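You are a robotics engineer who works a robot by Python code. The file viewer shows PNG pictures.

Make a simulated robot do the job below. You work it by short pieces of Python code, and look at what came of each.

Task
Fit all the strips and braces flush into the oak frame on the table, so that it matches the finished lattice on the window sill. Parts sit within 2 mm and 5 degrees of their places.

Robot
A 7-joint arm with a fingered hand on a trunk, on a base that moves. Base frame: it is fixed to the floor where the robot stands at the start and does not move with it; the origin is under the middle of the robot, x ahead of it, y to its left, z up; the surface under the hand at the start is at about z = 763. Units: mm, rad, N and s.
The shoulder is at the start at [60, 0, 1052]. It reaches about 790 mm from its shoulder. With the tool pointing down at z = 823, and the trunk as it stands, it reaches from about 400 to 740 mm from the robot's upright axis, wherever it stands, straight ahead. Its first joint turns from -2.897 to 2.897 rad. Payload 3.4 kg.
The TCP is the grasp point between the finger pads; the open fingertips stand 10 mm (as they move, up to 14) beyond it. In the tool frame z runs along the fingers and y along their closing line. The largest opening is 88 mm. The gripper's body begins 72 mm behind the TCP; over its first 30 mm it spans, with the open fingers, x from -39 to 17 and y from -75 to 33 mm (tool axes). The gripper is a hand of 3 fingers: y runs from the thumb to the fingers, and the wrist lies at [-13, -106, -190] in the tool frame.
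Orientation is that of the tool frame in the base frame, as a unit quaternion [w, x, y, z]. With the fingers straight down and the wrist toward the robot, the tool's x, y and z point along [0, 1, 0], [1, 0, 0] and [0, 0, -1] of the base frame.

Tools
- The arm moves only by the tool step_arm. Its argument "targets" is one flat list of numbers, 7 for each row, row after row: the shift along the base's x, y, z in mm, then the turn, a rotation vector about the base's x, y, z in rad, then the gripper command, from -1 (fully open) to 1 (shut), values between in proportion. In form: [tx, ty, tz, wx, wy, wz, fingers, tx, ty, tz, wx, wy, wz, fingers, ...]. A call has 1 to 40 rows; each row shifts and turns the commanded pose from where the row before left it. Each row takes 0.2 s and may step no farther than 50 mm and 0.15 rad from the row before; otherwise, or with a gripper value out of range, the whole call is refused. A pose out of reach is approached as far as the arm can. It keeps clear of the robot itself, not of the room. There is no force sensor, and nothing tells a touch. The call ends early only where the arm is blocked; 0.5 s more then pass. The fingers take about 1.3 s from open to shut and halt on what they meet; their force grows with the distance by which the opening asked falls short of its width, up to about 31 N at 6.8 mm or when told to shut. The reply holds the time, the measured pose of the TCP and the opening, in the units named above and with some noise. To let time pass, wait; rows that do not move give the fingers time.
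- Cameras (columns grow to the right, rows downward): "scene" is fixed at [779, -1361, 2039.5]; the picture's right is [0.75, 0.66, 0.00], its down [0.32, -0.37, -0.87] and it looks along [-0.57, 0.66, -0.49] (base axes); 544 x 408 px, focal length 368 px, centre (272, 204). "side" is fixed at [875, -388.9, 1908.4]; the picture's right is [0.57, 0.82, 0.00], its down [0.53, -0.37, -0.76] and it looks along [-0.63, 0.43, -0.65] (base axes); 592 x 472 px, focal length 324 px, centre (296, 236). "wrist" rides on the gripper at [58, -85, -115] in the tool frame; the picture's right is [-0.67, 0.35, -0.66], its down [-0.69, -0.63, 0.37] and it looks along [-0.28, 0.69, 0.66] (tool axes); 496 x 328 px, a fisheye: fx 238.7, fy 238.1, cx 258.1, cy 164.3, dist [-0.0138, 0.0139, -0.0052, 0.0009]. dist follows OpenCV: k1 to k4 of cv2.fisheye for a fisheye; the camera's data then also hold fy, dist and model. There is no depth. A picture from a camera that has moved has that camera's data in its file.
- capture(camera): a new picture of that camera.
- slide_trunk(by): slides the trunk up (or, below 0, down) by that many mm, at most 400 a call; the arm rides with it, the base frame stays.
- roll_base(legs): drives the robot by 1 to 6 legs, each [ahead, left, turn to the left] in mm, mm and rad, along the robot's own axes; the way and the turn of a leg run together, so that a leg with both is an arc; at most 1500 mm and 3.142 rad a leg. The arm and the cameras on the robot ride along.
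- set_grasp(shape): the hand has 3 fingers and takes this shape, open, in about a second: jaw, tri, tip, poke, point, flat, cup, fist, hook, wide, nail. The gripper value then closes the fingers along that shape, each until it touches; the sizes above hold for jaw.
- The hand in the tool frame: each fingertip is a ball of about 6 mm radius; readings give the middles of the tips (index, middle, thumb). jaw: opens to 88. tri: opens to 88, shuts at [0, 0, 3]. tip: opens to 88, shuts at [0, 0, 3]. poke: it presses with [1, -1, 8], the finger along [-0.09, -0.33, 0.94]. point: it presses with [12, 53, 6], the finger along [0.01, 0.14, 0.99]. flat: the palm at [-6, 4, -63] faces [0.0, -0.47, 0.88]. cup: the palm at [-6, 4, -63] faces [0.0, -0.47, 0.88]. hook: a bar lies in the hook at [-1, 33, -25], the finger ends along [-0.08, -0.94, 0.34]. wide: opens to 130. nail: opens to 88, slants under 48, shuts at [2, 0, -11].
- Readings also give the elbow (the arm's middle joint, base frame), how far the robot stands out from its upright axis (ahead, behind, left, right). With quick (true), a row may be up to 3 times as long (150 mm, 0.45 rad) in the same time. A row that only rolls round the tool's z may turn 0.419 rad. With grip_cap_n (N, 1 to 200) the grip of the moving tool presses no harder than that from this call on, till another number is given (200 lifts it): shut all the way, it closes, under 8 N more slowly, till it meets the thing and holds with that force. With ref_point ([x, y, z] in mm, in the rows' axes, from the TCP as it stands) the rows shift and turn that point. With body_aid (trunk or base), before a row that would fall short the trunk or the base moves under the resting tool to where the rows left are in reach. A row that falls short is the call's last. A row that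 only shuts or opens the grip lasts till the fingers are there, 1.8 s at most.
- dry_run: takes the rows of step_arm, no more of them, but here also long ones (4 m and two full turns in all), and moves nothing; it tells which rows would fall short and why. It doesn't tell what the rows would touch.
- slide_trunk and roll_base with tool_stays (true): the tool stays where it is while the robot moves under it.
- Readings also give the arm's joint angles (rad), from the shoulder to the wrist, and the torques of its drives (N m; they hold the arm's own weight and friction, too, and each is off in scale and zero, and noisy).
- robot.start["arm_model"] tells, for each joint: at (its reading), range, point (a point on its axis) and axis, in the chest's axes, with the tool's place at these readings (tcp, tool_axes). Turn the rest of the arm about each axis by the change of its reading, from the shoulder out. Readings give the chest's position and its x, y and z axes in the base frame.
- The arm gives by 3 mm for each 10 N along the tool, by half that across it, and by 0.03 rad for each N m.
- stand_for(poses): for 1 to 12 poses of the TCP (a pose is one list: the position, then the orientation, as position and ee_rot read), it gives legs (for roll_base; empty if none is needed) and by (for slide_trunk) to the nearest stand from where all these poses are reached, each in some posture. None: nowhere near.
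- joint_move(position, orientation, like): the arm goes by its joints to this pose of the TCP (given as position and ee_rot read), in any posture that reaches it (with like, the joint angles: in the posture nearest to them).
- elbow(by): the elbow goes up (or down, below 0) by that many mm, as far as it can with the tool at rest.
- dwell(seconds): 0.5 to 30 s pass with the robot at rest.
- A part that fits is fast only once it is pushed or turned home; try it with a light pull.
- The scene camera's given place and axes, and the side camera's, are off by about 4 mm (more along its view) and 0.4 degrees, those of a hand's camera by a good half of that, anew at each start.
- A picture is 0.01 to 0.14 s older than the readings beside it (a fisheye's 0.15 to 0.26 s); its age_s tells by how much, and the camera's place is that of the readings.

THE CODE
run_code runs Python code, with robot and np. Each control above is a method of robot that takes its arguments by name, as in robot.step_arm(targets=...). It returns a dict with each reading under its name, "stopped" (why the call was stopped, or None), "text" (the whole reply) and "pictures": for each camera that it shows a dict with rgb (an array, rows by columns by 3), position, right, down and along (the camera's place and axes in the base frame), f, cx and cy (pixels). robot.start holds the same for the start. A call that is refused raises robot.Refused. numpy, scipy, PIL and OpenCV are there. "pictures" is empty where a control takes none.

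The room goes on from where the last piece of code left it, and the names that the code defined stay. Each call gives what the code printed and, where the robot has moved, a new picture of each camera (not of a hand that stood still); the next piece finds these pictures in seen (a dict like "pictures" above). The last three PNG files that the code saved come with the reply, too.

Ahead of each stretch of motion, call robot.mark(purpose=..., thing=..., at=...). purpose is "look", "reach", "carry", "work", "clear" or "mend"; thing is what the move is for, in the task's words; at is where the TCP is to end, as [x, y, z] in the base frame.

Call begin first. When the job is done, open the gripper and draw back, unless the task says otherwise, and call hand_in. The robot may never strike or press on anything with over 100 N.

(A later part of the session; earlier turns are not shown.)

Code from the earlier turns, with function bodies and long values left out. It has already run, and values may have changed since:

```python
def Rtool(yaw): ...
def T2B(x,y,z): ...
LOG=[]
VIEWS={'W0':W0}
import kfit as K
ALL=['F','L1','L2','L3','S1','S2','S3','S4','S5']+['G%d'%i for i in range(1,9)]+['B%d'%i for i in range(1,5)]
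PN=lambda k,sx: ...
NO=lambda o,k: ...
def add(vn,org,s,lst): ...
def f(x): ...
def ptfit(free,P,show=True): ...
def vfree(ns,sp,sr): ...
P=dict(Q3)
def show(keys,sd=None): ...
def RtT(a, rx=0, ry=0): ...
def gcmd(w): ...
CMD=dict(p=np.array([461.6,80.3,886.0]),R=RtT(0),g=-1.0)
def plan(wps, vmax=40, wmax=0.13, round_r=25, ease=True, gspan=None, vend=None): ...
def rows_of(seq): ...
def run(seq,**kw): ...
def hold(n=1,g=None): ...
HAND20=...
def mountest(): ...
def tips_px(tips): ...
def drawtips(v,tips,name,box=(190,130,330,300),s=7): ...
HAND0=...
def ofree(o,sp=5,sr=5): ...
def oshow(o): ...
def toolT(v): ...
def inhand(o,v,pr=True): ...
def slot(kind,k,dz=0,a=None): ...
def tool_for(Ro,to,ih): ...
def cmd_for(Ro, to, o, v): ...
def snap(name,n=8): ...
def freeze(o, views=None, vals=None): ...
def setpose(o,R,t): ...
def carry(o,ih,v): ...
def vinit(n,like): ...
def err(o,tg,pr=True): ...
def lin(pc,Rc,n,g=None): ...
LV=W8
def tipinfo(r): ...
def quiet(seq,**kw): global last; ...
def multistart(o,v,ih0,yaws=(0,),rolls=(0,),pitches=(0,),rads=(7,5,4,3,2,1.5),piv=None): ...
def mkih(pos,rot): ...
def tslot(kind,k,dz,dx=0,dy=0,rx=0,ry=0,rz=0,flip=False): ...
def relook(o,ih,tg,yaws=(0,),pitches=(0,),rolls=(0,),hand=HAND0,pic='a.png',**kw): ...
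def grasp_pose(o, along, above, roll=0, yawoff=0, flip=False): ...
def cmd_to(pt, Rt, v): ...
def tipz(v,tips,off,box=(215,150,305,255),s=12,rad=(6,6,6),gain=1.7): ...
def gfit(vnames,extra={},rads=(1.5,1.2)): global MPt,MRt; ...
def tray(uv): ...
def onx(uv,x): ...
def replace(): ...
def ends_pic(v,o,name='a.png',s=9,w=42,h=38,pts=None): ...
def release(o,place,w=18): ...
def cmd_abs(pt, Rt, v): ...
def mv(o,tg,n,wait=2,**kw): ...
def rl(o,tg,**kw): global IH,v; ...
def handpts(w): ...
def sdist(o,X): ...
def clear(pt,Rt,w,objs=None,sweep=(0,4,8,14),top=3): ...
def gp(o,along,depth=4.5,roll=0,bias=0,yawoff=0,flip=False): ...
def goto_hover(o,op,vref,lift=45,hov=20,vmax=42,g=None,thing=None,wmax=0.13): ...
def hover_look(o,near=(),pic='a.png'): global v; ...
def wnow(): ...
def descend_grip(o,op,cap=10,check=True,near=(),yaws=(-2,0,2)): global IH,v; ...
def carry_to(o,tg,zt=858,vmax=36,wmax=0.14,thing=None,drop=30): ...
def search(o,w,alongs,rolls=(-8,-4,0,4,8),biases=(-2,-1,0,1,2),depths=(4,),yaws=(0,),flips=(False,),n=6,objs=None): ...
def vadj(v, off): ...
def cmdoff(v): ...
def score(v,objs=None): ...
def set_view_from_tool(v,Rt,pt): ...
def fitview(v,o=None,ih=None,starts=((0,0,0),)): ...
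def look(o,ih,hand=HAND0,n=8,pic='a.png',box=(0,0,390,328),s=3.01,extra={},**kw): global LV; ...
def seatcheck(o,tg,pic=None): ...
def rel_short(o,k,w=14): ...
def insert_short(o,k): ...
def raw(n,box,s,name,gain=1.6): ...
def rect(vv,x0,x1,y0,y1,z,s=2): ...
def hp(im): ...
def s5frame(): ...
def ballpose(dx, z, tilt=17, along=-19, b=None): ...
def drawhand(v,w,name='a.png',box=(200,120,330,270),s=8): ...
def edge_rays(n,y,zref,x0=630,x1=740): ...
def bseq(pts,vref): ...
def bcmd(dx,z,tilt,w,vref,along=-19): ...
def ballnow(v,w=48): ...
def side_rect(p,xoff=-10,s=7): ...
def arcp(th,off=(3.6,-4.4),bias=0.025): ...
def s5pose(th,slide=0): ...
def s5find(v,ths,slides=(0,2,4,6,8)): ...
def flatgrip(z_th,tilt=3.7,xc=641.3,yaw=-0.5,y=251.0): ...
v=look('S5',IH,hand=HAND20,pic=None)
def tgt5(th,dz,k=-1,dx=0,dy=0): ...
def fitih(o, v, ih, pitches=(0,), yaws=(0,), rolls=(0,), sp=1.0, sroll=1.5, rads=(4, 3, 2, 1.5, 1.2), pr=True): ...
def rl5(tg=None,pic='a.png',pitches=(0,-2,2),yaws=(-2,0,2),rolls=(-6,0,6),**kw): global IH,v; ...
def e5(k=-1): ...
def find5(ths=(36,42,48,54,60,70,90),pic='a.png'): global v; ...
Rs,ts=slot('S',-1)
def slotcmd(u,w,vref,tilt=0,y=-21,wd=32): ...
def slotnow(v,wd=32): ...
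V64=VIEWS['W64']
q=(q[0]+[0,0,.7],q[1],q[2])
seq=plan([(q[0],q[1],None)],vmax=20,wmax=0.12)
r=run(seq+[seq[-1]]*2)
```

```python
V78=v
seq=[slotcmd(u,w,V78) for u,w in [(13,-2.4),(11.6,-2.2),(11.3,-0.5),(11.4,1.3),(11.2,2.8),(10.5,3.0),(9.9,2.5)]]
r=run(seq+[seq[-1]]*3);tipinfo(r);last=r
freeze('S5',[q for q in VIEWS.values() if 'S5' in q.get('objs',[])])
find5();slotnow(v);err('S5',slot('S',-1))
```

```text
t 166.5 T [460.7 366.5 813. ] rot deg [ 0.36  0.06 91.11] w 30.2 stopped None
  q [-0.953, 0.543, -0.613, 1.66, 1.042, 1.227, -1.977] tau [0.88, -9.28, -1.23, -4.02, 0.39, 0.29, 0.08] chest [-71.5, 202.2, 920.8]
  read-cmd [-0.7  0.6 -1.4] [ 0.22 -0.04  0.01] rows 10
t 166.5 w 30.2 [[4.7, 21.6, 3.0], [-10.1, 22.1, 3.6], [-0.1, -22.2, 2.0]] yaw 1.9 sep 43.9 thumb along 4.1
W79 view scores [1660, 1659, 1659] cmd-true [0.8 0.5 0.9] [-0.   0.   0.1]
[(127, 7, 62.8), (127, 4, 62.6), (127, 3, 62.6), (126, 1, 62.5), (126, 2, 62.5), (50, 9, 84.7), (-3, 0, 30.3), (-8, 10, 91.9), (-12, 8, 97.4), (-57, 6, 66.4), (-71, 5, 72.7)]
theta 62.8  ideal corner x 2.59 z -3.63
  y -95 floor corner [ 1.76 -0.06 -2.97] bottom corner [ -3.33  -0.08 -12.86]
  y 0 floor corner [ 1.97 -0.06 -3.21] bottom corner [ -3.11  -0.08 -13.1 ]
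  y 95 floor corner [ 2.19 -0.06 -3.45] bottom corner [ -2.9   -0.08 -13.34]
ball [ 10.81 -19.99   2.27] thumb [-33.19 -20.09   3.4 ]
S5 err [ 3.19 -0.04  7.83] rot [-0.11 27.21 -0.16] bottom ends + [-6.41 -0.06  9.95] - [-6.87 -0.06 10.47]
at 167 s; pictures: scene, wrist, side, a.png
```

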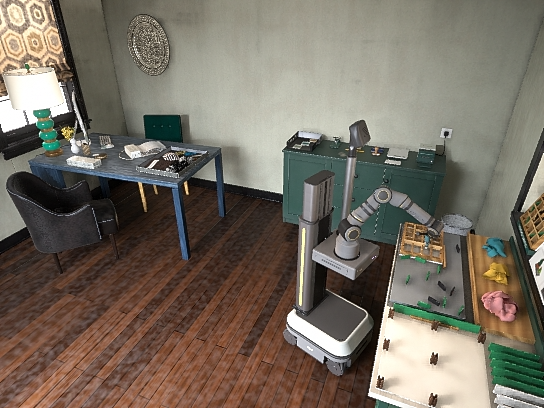

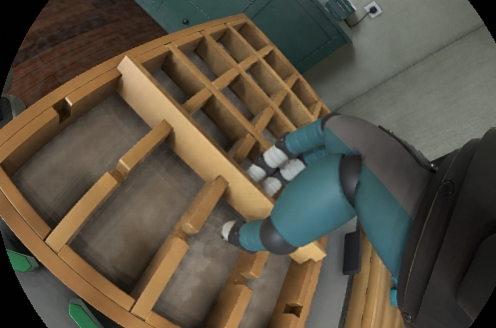

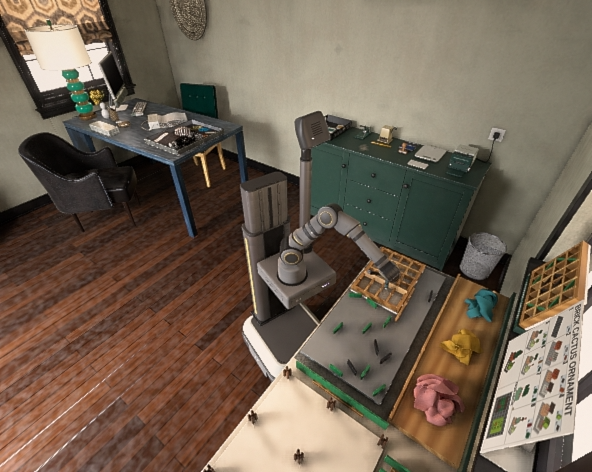

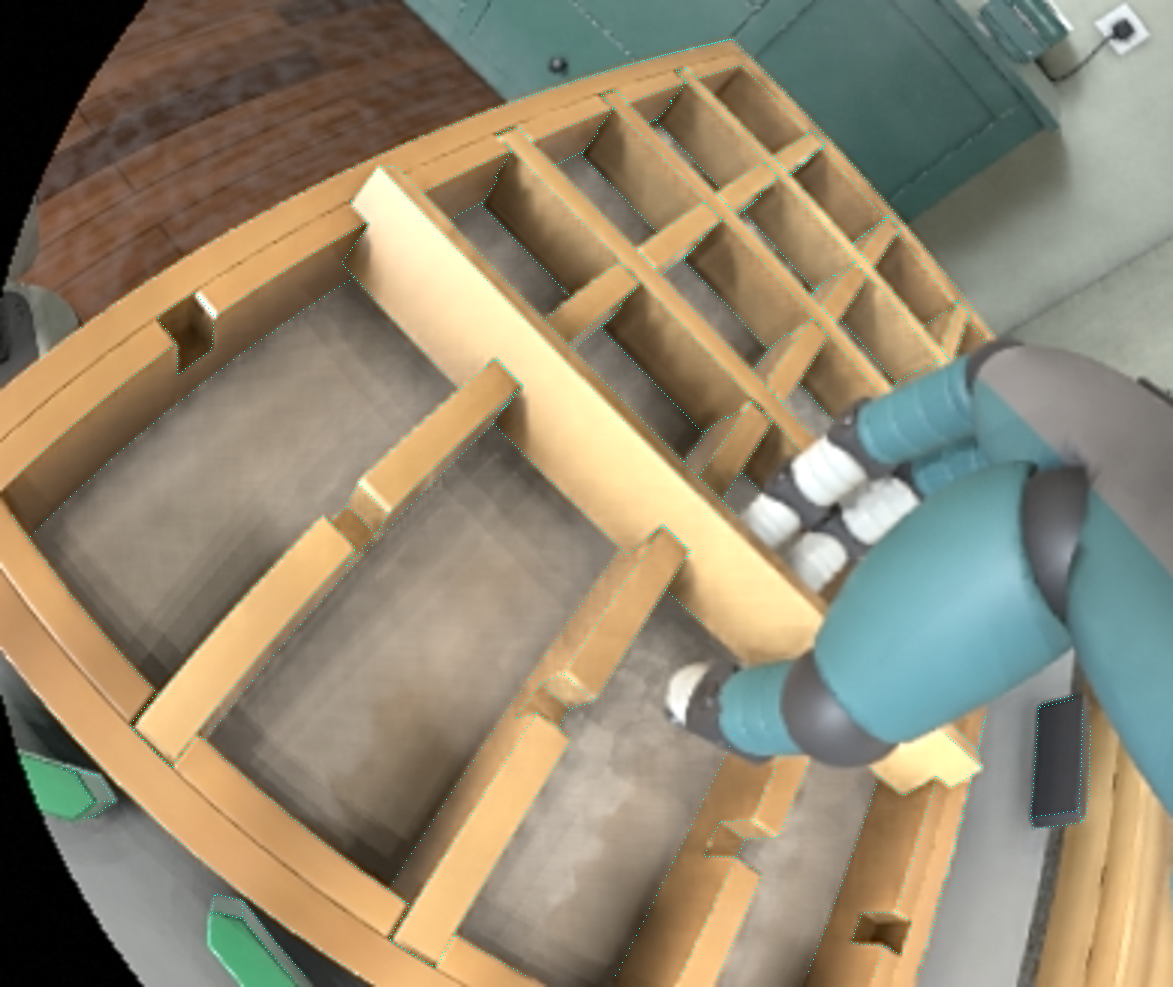

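```python
V79=v
seq=[slotcmd(u,w,V79,y=-20) for u,w in [(10.5,3.6),(10.1,5.0),(9.4,5.6),(8.8,5.2)]]
r=run(seq+[seq[-1]]*3);tipinfo(r);last=r
freeze('S5',[q for q in VIEWS.values() if 'S5' in q.get('objs',[])])
def find5(pic='a.png'):
    global v
    ALL.remove('S5');v=look(None,None,hand=HAND20,pic=None);ALL.append('S5');v['objs'].append('S5');res=[];o='S5'
    cands=[tslot('S',-1,dz,ry=90-th,dx=(dz-2)*np.sin(np.radians(90-th))) for th,dz in ((63,8),(72,8),(72,10),(80,6),(80,10),(90,10),(87,7),(88,4),(90,2),(90,0))]
    for i,c in enumerate(cands):
        setpose(o,*c);f={o+'.'+k:(P[o+'.'+k],s) for k,s in (('x',.4),('y',1.0),('z',1.5),('a',.3),('rx',.7),('ry',3))}
        K.fit([v],P,f,rads=(3,2,1.5,1.2),only=[o],verbose=False);S=K.measure(v,K.samples(v,P,[o]),1.5)
        res.append((sum((s['w']*np.exp(-.5*(s['off']/.35)**2)).sum()-0.35*len(s['w']) for s in S),i,{k:P[k] for k in f}))
    res.sort(key=lambda x:-x[0]);P.update(res[0][2]);print([(round(x[0]),x[1],round(90-x[2]['S5.ry'],1),round(x[2]['S5.z']-P['F.z'],1)) for x in res]);e5()
    if pic:K.overlay(v,P,pic,(0,0,390,328),3.01)
find5();slotnow(v);err('S5',slot('S',-1))
```

```text
t 168.0 T [460.4 363.7 817.8] rot deg [ 0.43  0.16 91.11] w 30.2 stopped None
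  q [-0.949, 0.536, -0.614, 1.658, 1.037, 1.234, -1.976] tau [0.5, -8.94, -1.39, -4.03, 0.36, 0.26, 0.06] chest [-71.5, 202.1, 920.8]
  read-cmd [-0.9 -0.2  0.5] [0.32 0.27 0.14] rows 7
t 168.0 w 30.2 [[4.7, 21.6, 3.0], [-10.1, 22.1, 3.6], [-0.1, -22.2, 2.0]] yaw 1.9 sep 43.9 thumb along 4.1
W80 view scores [1622, 1620, 1619] cmd-true [0.8 1.4 0.9] [-0.1 -0.2 -0.1]
[(147, 0, 80.3, 9.8), (147, 1, 80.4, 9.9), (146, 2, 80.4, 9.9), (146, 4, 80.4, 9.9), (146, 5, 80.5, 9.9), (146, 3, 80.4, 9.9), (145, 6, 80.5, 9.9), (42, 7, 100.4, 2.1), (41, 8, 100.2, 1.6), (3, 9, 84.2, 2.8)]
theta 80.3  ideal corner x 4.21 z -1.48
  y -95 floor corner [ 1.25 -0.07 -0.78] bottom corner [ -0.62  -0.09 -11.74]
  y 0 floor corner [ 1.73 -0.07 -1.07] bottom corner [ -0.15  -0.09 -12.03]
  y 95 floor corner [ 2.2  -0.07 -1.36] bottom corner [  0.33  -0.1  -12.32]
ball [  7.9  -19.94   5.26] thumb [-36.11 -20.04   6.39]
S5 err [-0.43 -0.02  9.83] rot [-0.15  9.7  -0.3 ] bottom ends + [-3.54 -0.07  9.82] - [-4.56 -0.07 10.45]
at 168 s; pictures: scene, wrist, side, a.png
```

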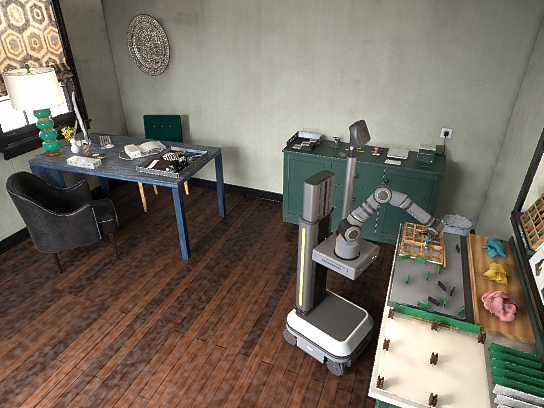

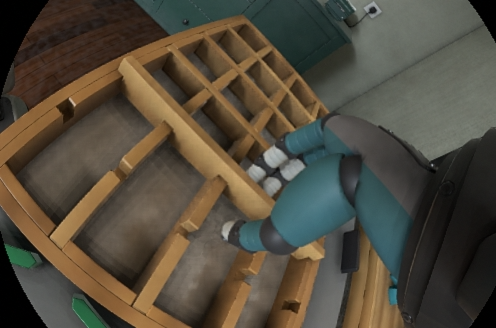

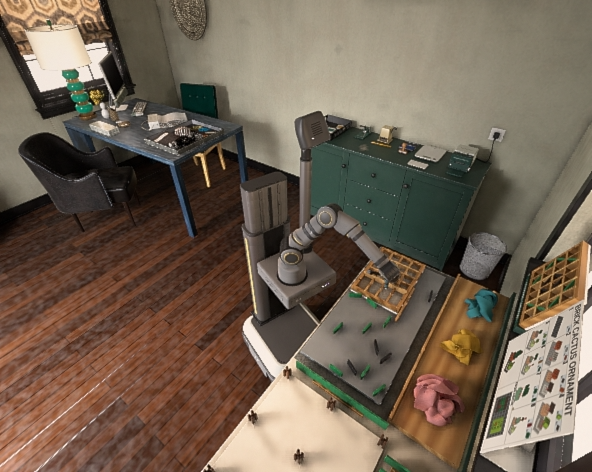

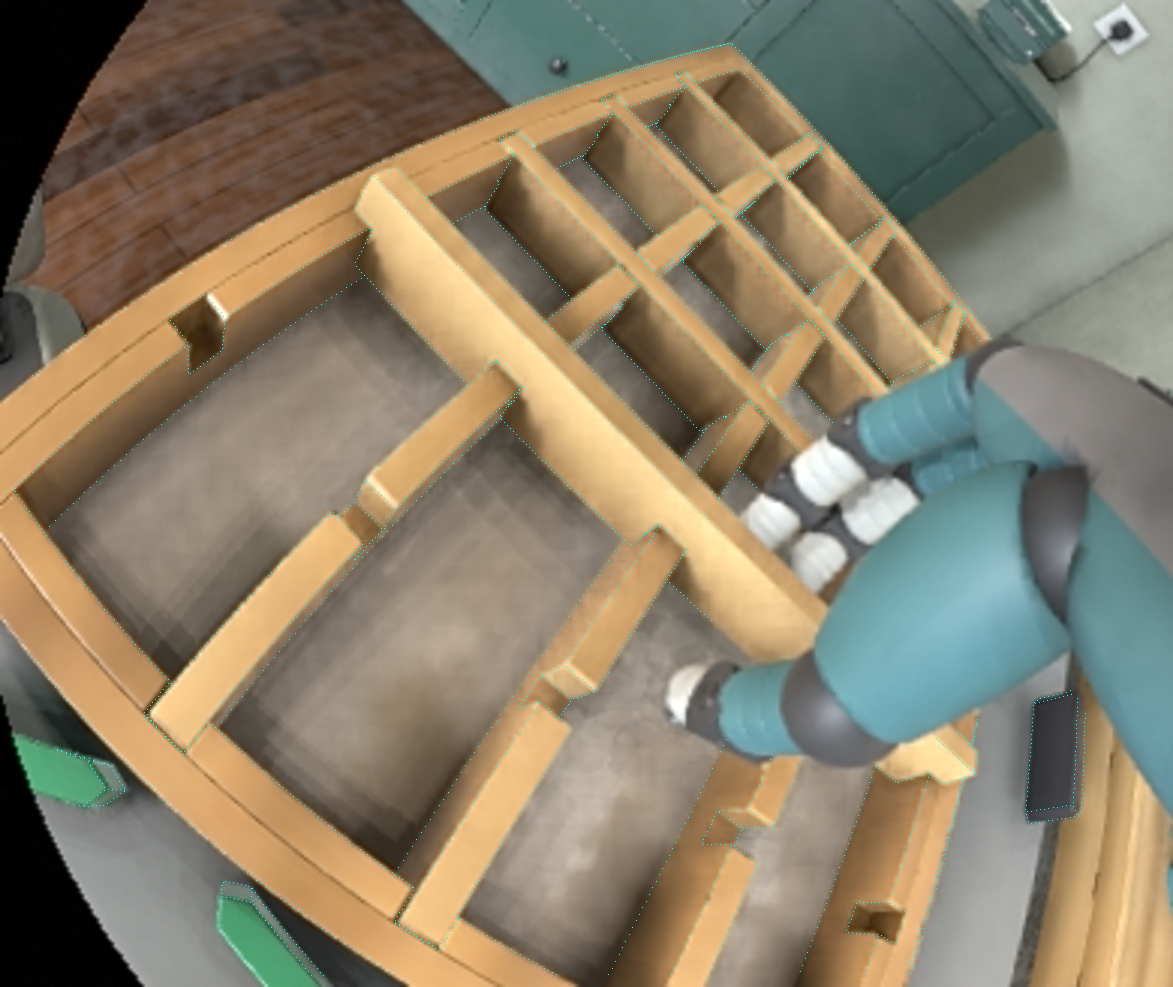

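```python
V80=v
def tcpcmd(u,w,g_,vref,y=-20):
    R=Rs@Rtool(0);pc,Rc=cmd_to(ts+Rs@[u,y,w],R,vref);return (pc,Rc,g_)
seq=[tcpcmd(u,7.6,gcmd(w),V80) for u,w in [(-12.5,31),(-9.5,27),(-6.5,22),(-3.5,17),(-1.0,13)]]+[tcpcmd(-0.3,7.6,1.0,V80)]*3
r=quiet(seq,grip_cap_n=9)
IH=mkih([0,20,3],[0,3,0])
v=look('S5',IH,hand=HAND0,pic=None)
fitih('S5',v,IH,pitches=(0,-2),yaws=(-2,0,2),rolls=(-5,0,5,12),sp=1.5,sroll=3);IH=inhand('S5',v);err('S5',slot('S',-1));K.overlay(v,P,'a.png',(0,0,390,328),3.01);
```

```text
t 170.8 w 5.0 [[5.3, 7.6, 2.6], [-9.9, 7.0, 3.0], [0.1, -8.8, 2.3]] yaw -2.3 sep 16.2 thumb along 1.8
W81 view scores [1648, 1645, 1645] cmd-true [0.6 1.3 0.9] [0.1 0.3 0.3]
scores [(179, (0, 12, -2), 10.0), (178, (-2, 12, 0), 10.0), (178, (0, 12, 0), 10.0), (178, (-2, 5, 0), 10.0), (178, (0, 5, -2), 10.0), (178, (-2, 12, -2), 10.0)]
S5 in hand: pos [ 1.31 20.13  2.4 ] rot [ 0.28  9.79 -0.39]
S5 err [ 1.27 -0.02  9.78] rot [-0.15 10.04 -0.8 ] bottom ends + [-1.08 -0.06  9.73] - [-3.88 -0.04 10.5 ]
at 171 s; pictures: scene, wrist, side, a.png
```

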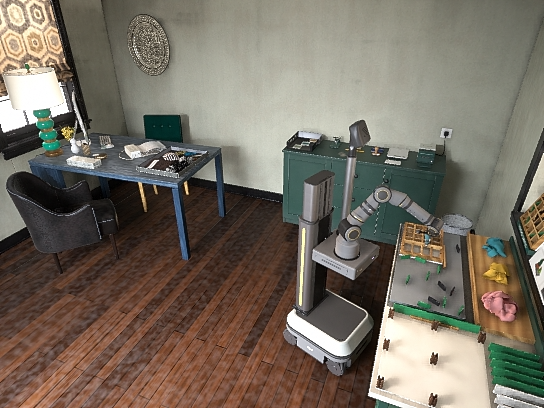

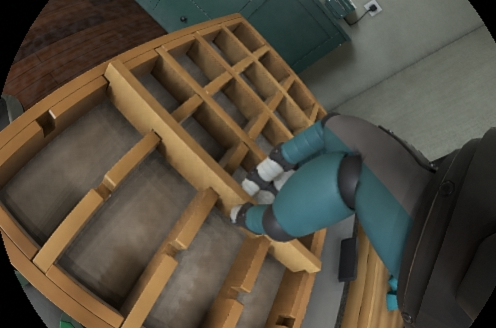

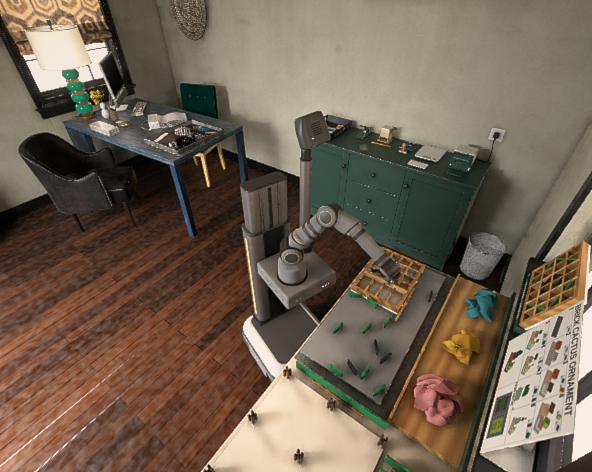

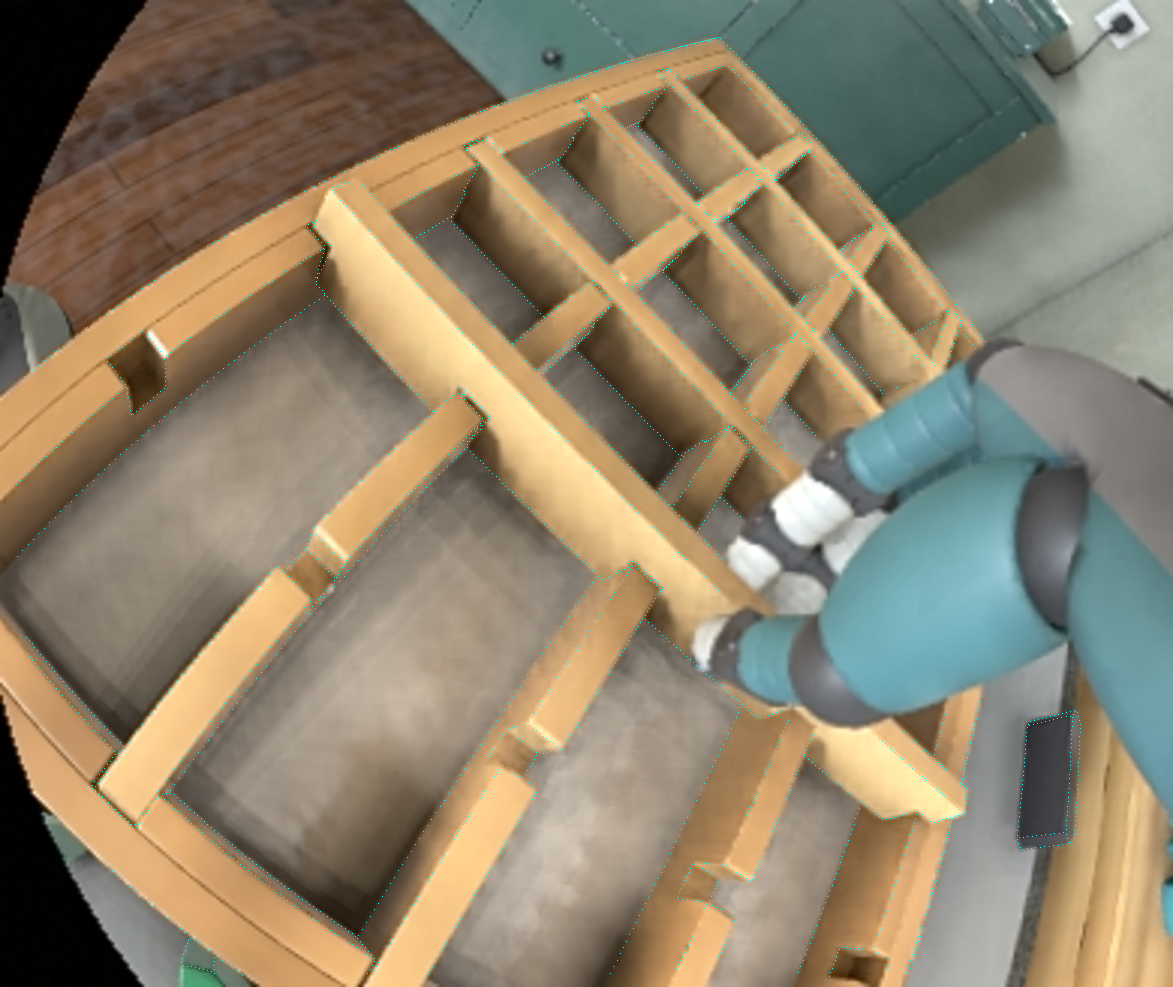

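```python
def rf(o,tg,pic='a.png',pitches=(0,-2,2),yaws=(-3,0,3),rolls=(-5,0,5),sp=1.5,sroll=2.5,hand=HAND0):
    global v,IH
    v=look(o,IH,hand=hand,pic=None)
    fitih(o,v,IH,pitches=pitches,yaws=yaws,rolls=rolls,sp=sp,sroll=sroll,pr=False);IH=inhand(o,v)
    if pic:K.overlay(v,P,pic,(0,0,390,328),3.01)
    return err(o,tg) if tg is not None else None
tg=slot('S',-1)
robot.mark(purpose='carry',thing='short strip',at=[float(x) for x in T2B(CMD['p'][0],CMD['p'][1],CMD['p'][2]-11)])
r=mv('S5',tslot('S',-1,10.3,dx=-0.2),3);d,e,ends=rf('S5',tg)
```

```text
t 172.1 T [459.5 375.7 816.1] rot deg [ 9.87 -5.12 91.39] w 4.5 stopped None
  q [-0.853, 0.555, -0.539, 1.686, 1.185, 1.285, -2.105] tau [1.31, -8.66, -0.84, -4.38, 0.51, 0.14, 0.01] chest [-71.6, 202.1, 920.8]
  read-cmd [-1.7 -1.2 -0.7] [ 0.09 -0.12 -0.01] rows 5
W82 view scores [1463, 1462, 1462] cmd-true [0.4 1.6 1. ] [0.3 0.3 0.1]
S5 in hand: pos [ 1.52 20.85  2.04] rot [-0.63  9.57 -1.71]
S5 err [-0.41  0.54  9.87] rot [-0.9  -0.07 -1.1 ] bottom ends + [1.58 0.17 8.28] - [-2.34  0.23 11.47]
at 172 s; pictures: scene, wrist, side, a.png
```

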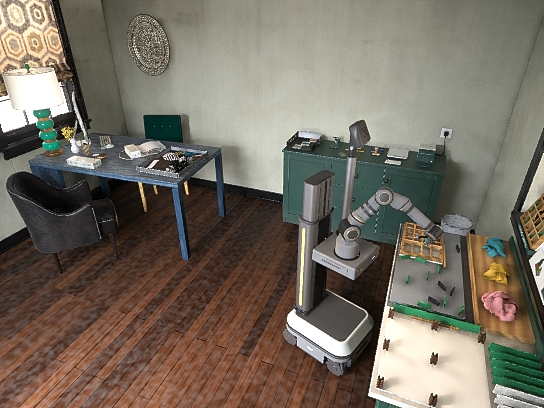

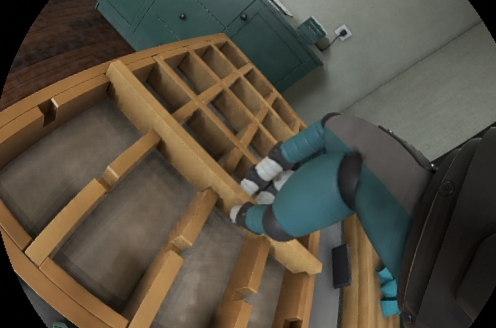

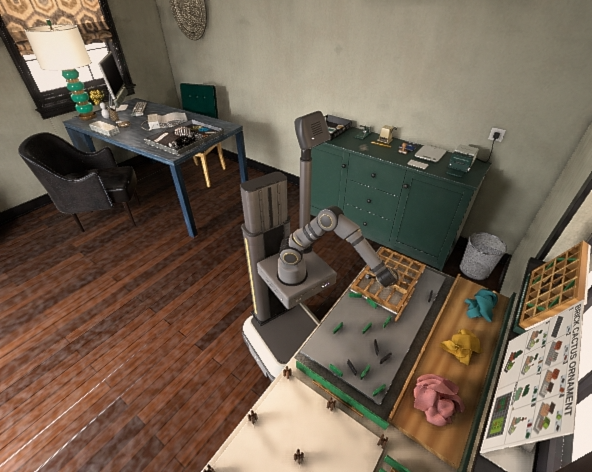

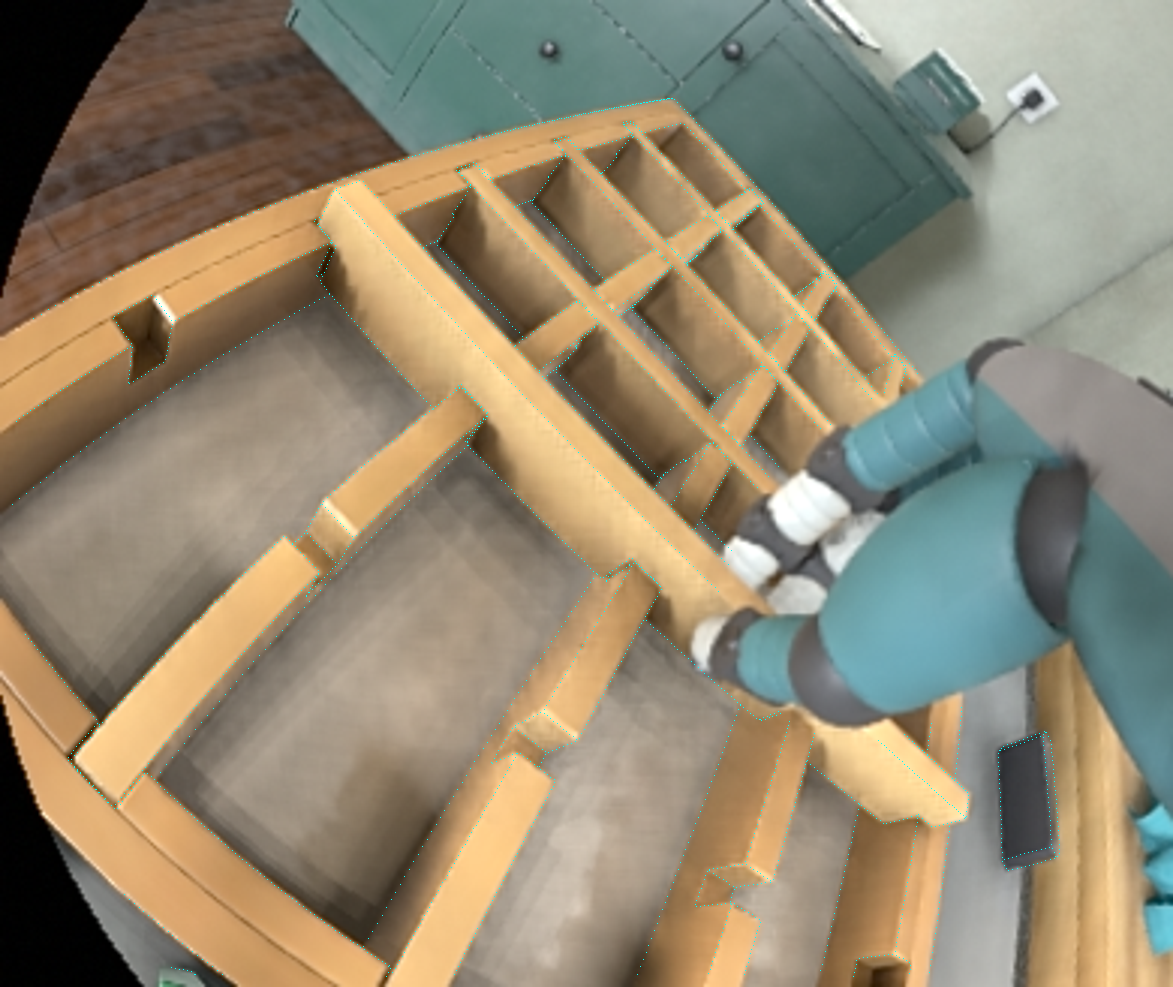

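```python
r=mv('S5',tslot('S',-1,10.6,dx=-0.2,rz=0.3),2);d,e,ends=rf('S5',tg,pic=None)
```

```text
t 173.0 T [460.7 376.3 816.8] rot deg [10.09 -4.   92.35] w 4.4 stopped None
  q [-0.848, 0.571, -0.538, 1.656, 1.169, 1.309, -2.087] tau [1.05, -9.32, -1.07, -4.34, 0.53, 0.28, 0.09] chest [-71.6, 202.1, 920.8]
  read-cmd [-0.9 -1.3 -0.4] [-0.14 -0.13 -0.38] rows 4
W83 view scores [1445, 1445, 1443] cmd-true [0.5 1.5 1. ] [0.1 0.5 0.5]
S5 in hand: pos [ 1.83 20.95  1.88] rot [-0.99  9.18 -2.84]
S5 err [ 0.48  0.17 10.43] rot [-0.38 -0.5  -1.34] bottom ends + [ 3.07 -0.    9.76] - [-1.73  0.06 11.1 ]
at 173 s; pictures: scene, wrist, side
```

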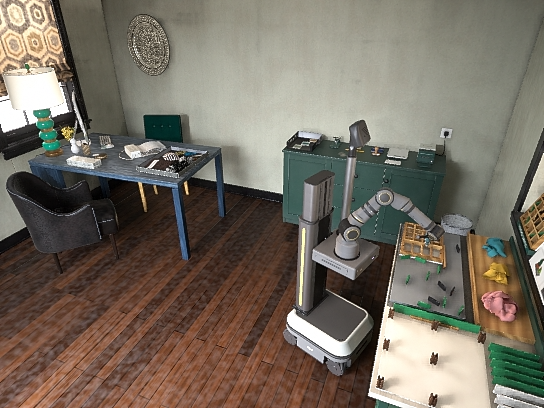

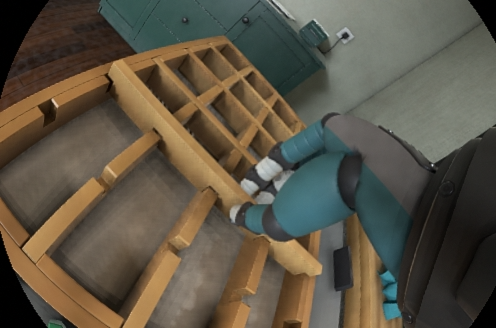

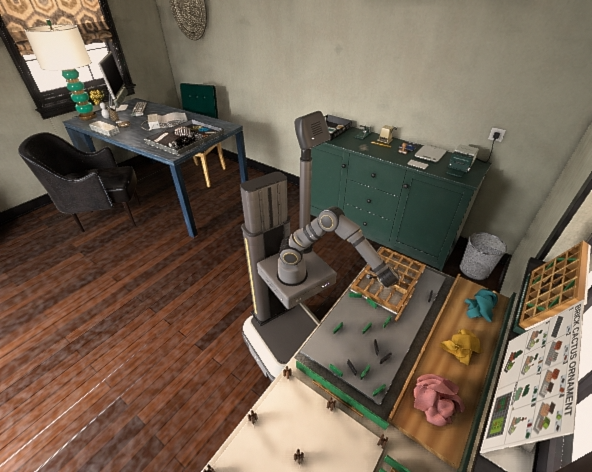

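```python
r=mv('S5',tslot('S',-1,12.6,dx=-0.2,rz=0.0),2);d,e,ends=rf('S5',tg,pic='a.png')
```

```text
t 174.1 T [462.5 375.5 818.5] rot deg [10.16 -3.09 93.87] w 4.4 stopped None
  q [-0.843, 0.583, -0.534, 1.627, 1.152, 1.337, -2.08] tau [0.75, -9.66, -1.37, -4.23, 0.61, 0.19, 0.04] chest [-71.6, 202.1, 920.8]
  read-cmd [ 0.6 -2.  -0.7] [ 0.01  0.11 -0.15] rows 4
W84 view scores [1480, 1479, 1463] cmd-true [0.5 2.1 1. ] [0.1 0.1 0.4]
S5 in hand: pos [ 1.96 20.81  2.09] rot [-0.29  8.53 -3.58]
S5 err [-0.8  -0.16 12.98] rot [ 1.16 -0.62 -0.51] bottom ends + [ 0.34  0.25 15.06] - [-1.47  0.3  10.91]
at 174 s; pictures: scene, wrist, side, a.png
```

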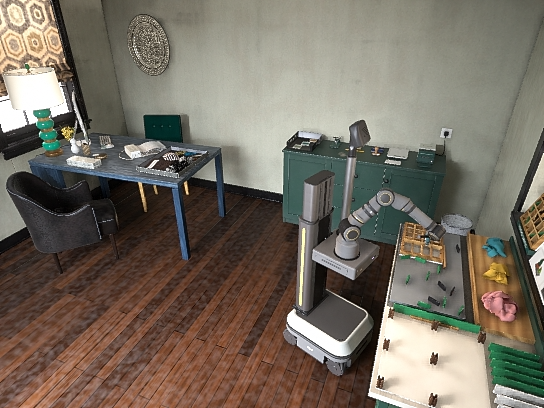

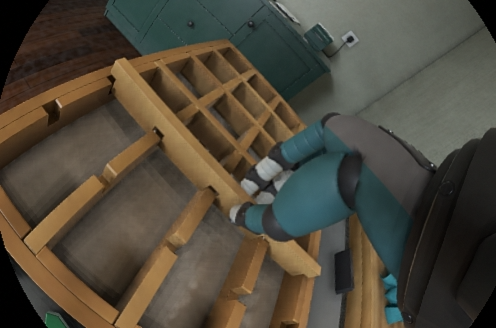

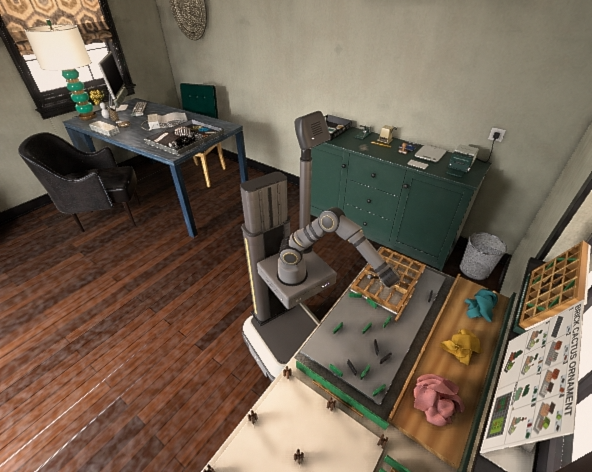

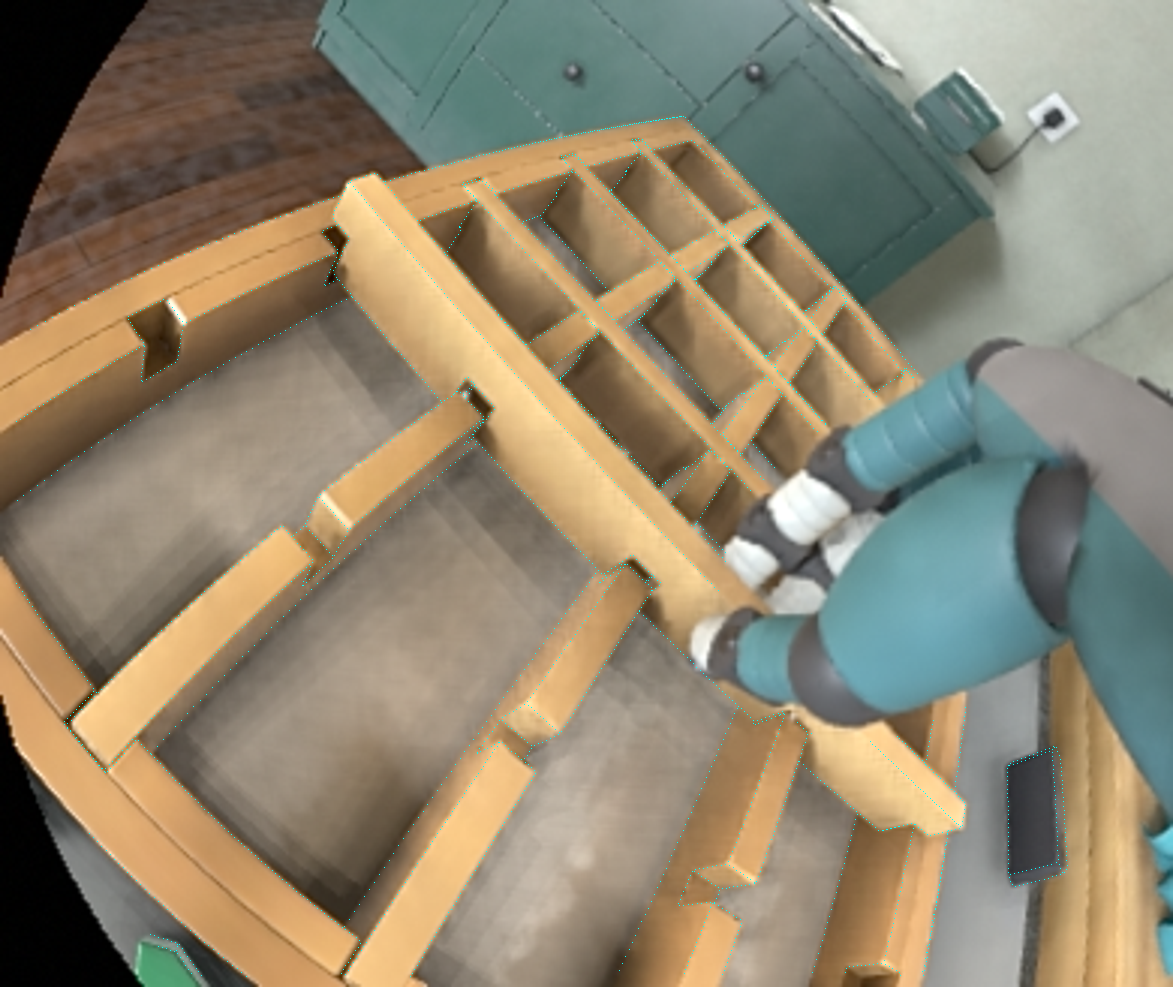

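```python
pc1,Rc1=cmd_for(*tslot('S',-1,12.3,dx=-0.1,rz=0.2),'S5',LV); pc2,Rc2=cmd_for(*tslot('S',-1,7.0,dx=-0.1,rz=0.2),'S5',LV)
seq=lin(pc1,Rc1,1)+[(pc1+(pc2-pc1)*s,Rc2,1.0) for s in (0.15,0.55,1.0)]
r=run(seq+[seq[-1]]*2);d,e,ends=rf('S5',tg,pic='a.png')
```

```text
t 175.6 T [461.3 378.1 815.9] rot deg [ 8.96 -4.12 94.6 ] w 4.3 stopped None
  q [-0.848, 0.581, -0.531, 1.634, 1.147, 1.318, -2.101] tau [0.91, -7.37, -0.79, -2.77, 0.0, -0.34, -0.03] chest [-71.9, 201.9, 920.8]
  read-cmd [-0.4 -0.3  2.2] [ 0.12 -0.1  -0.27] rows 6
W85 view scores [1474, 1472, 1469] cmd-true [ 0.4  1.5 -1.5] [0.  0.1 0.3]
S5 in hand: pos [ 1.73 21.05  3.09] rot [-0.36  9.34 -1.78]
S5 err [ 0.1   0.16 10.42] rot [-0.27  0.69  2.06] bottom ends + [-3.83 -0.02  9.96] - [ 3.52  0.12 10.89]
at 176 s; pictures: scene, wrist, side, a.png
```

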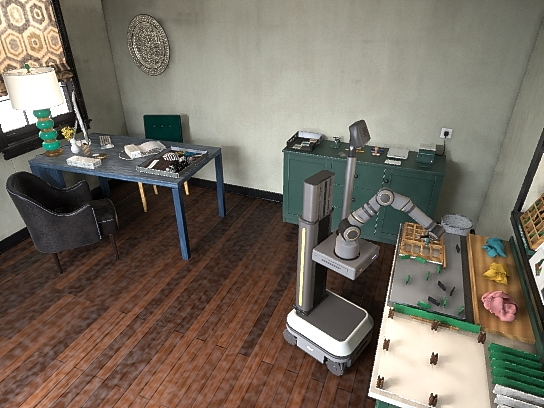

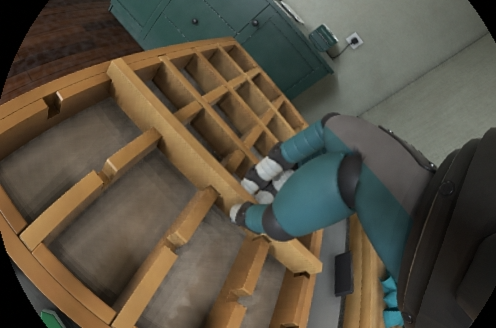

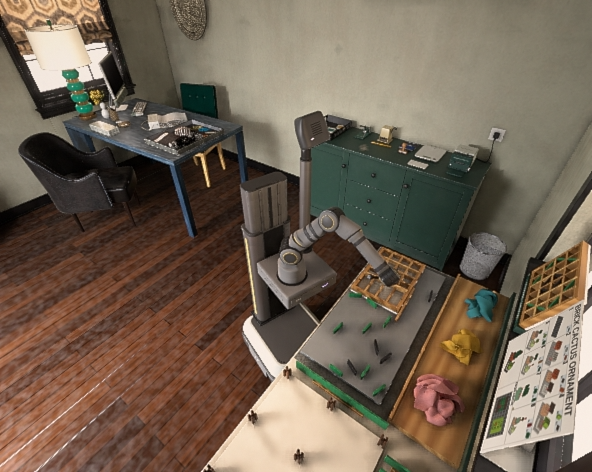

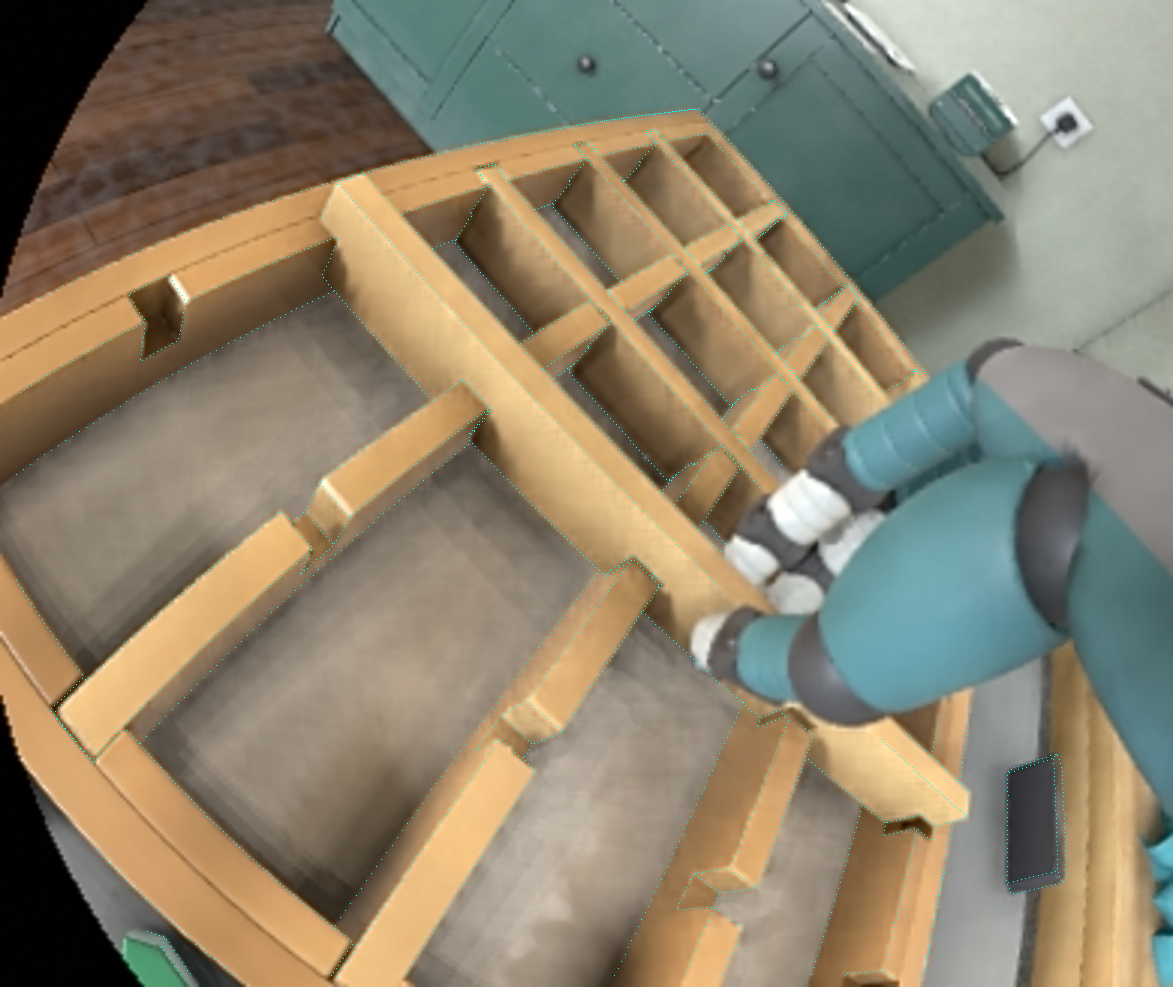

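```python
pc1,Rc1=cmd_for(*tslot('S',-1,11.8+3.3,dx=-0.1,rz=0.0),'S5',LV)
seq=[(CMD['p']+[0,0,4.0],CMD['R'],1.0)]+[(pc1,Rc1,1.0)]*3
r=run(seq);d,e,ends=rf('S5',tg,pic=None)
```

```text
t 176.6 T [460.8 375.5 816.4] rot deg [ 9.74 -4.06 92.59] w 4.4 stopped None
  q [-0.845, 0.564, -0.531, 1.658, 1.161, 1.304, -2.089] tau [1.22, -9.07, -0.8, -4.36, 0.64, 0.33, 0.04] chest [-71.5, 202.1, 920.7]
  read-cmd [-1.1 -2.  -1.8] [ 0.05  0.15 -0.16] rows 4
W86 view scores [1505, 1472, 1471] cmd-true [1.1 2.  1.7] [0.3 0.1 0.1]
S5 in hand: pos [ 1.43 20.56  2.24] rot [-0.88  7.32 -1.37]
S5 err [-0.77  0.23 11.06] rot [-0.52 -1.7   0.56] bottom ends + [-1.12  0.03 10.13] - [ 0.86  0.05 12.  ]
at 177 s; pictures: scene, wrist, side
```

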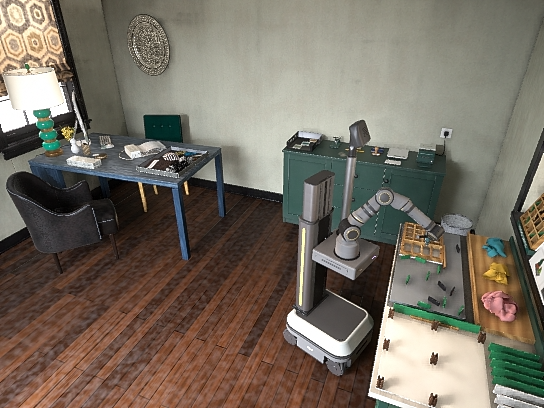

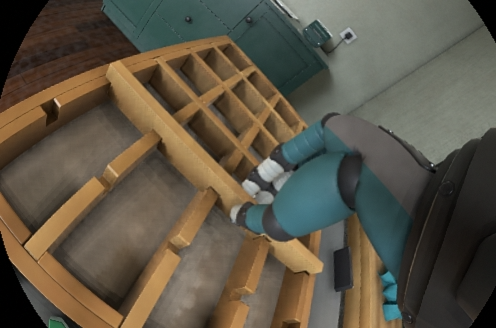

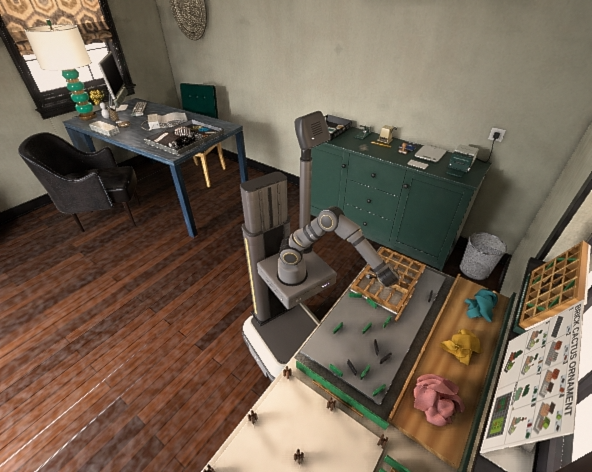

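```python
pc1,Rc1=cmd_for(*tslot('S',-1,11.5,dx=-0.1,rz=0.05),'S5',LV); pc2,Rc2=cmd_for(*tslot('S',-1,7.5,dx=-0.1,rz=0.05),'S5',LV)
seq=lin(pc1,Rc1,1)+[(pc1+(pc2-pc1)*s,Rc2,1.0) for s in (0.2,0.6,1.0)]
r=run(seq+[seq[-1]]*2);d,e,ends=rf('S5',tg,pic=None)
if d[2]<9.0:
    r=mv('S5',tslot('S',-1,-1.5,dx=-0.1),4);d,e,ends=rf('S5',tg,pic='a.png')
```

```text
t 177.9 T [460.9 377.  815. ] rot deg [ 8.17 -2.92 92.17] w 4.4 stopped None
  q [-0.885, 0.578, -0.569, 1.646, 1.154, 1.3, -2.061] tau [0.8, -8.62, -1.63, -4.92, 0.77, -0.18, -0.08] chest [-72.5, 202.8, 921.8]
  read-cmd [-1.2 -0.8  0.5] [ 0.04 -0.07 -0.1 ] rows 6
W87 view scores [1497, 1494, 1494] cmd-true [ 0.9  1.9 -0.6] [0.1 0.  0.2]
S5 in hand: pos [ 1.42 21.08  2.35] rot [-1.12  7.42 -1.17]
S5 err [-0.05  0.23  9.95] rot [-0.18 -0.11  0.17] bottom ends + [-0.31  0.16  9.62] - [ 0.29  0.16 10.28]
at 178 s; pictures: scene, wrist, side
```

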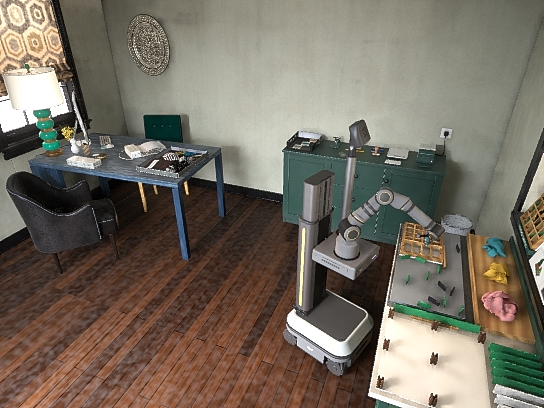

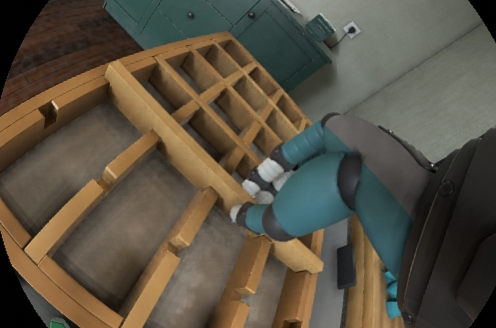

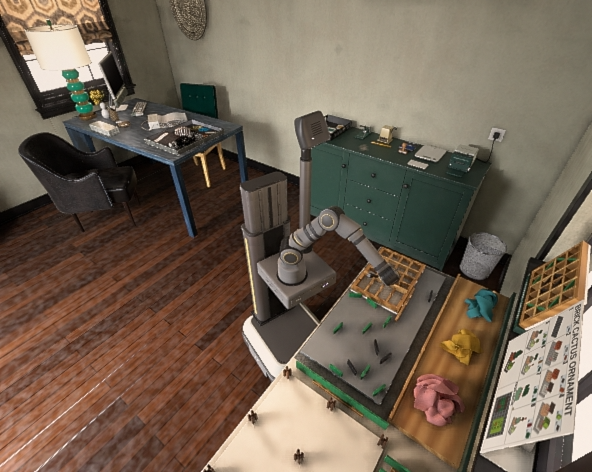

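```python
ends_pic(v,'S5','a.png'); print([ (r['time_s'],r['joint torques']) for r in LOG[-4:]])
Rt,pt=toolT(v);print('thumb',np.round(Rs.T@(pt+Rt@[0,-9,2.3]-ts),1),'index',np.round(Rs.T@(pt+Rt@[5,7.5,2.8]-ts),1),'middle',np.round(Rs.T@(pt+Rt@[-9.5,7.5,2.8]-ts),1))
```

```text
[(174.1, [0.75, -9.66, -1.37, -4.23, 0.61, 0.19, 0.04]), (175.6, [0.91, -7.37, -0.79, -2.77, 0.0, -0.34, -0.03]), (176.6, [1.22, -9.07, -0.8, -4.36, 0.64, 0.33, 0.04]), (177.9, [0.8, -8.62, -1.63, -4.92, 0.77, -0.18, -0.08])]
thumb [ -9.2 -21.    3.7] index [  7.  -15.6   5.4] middle [  7.4 -30.1   5.2]
at 178 s; pictures: a.png
```

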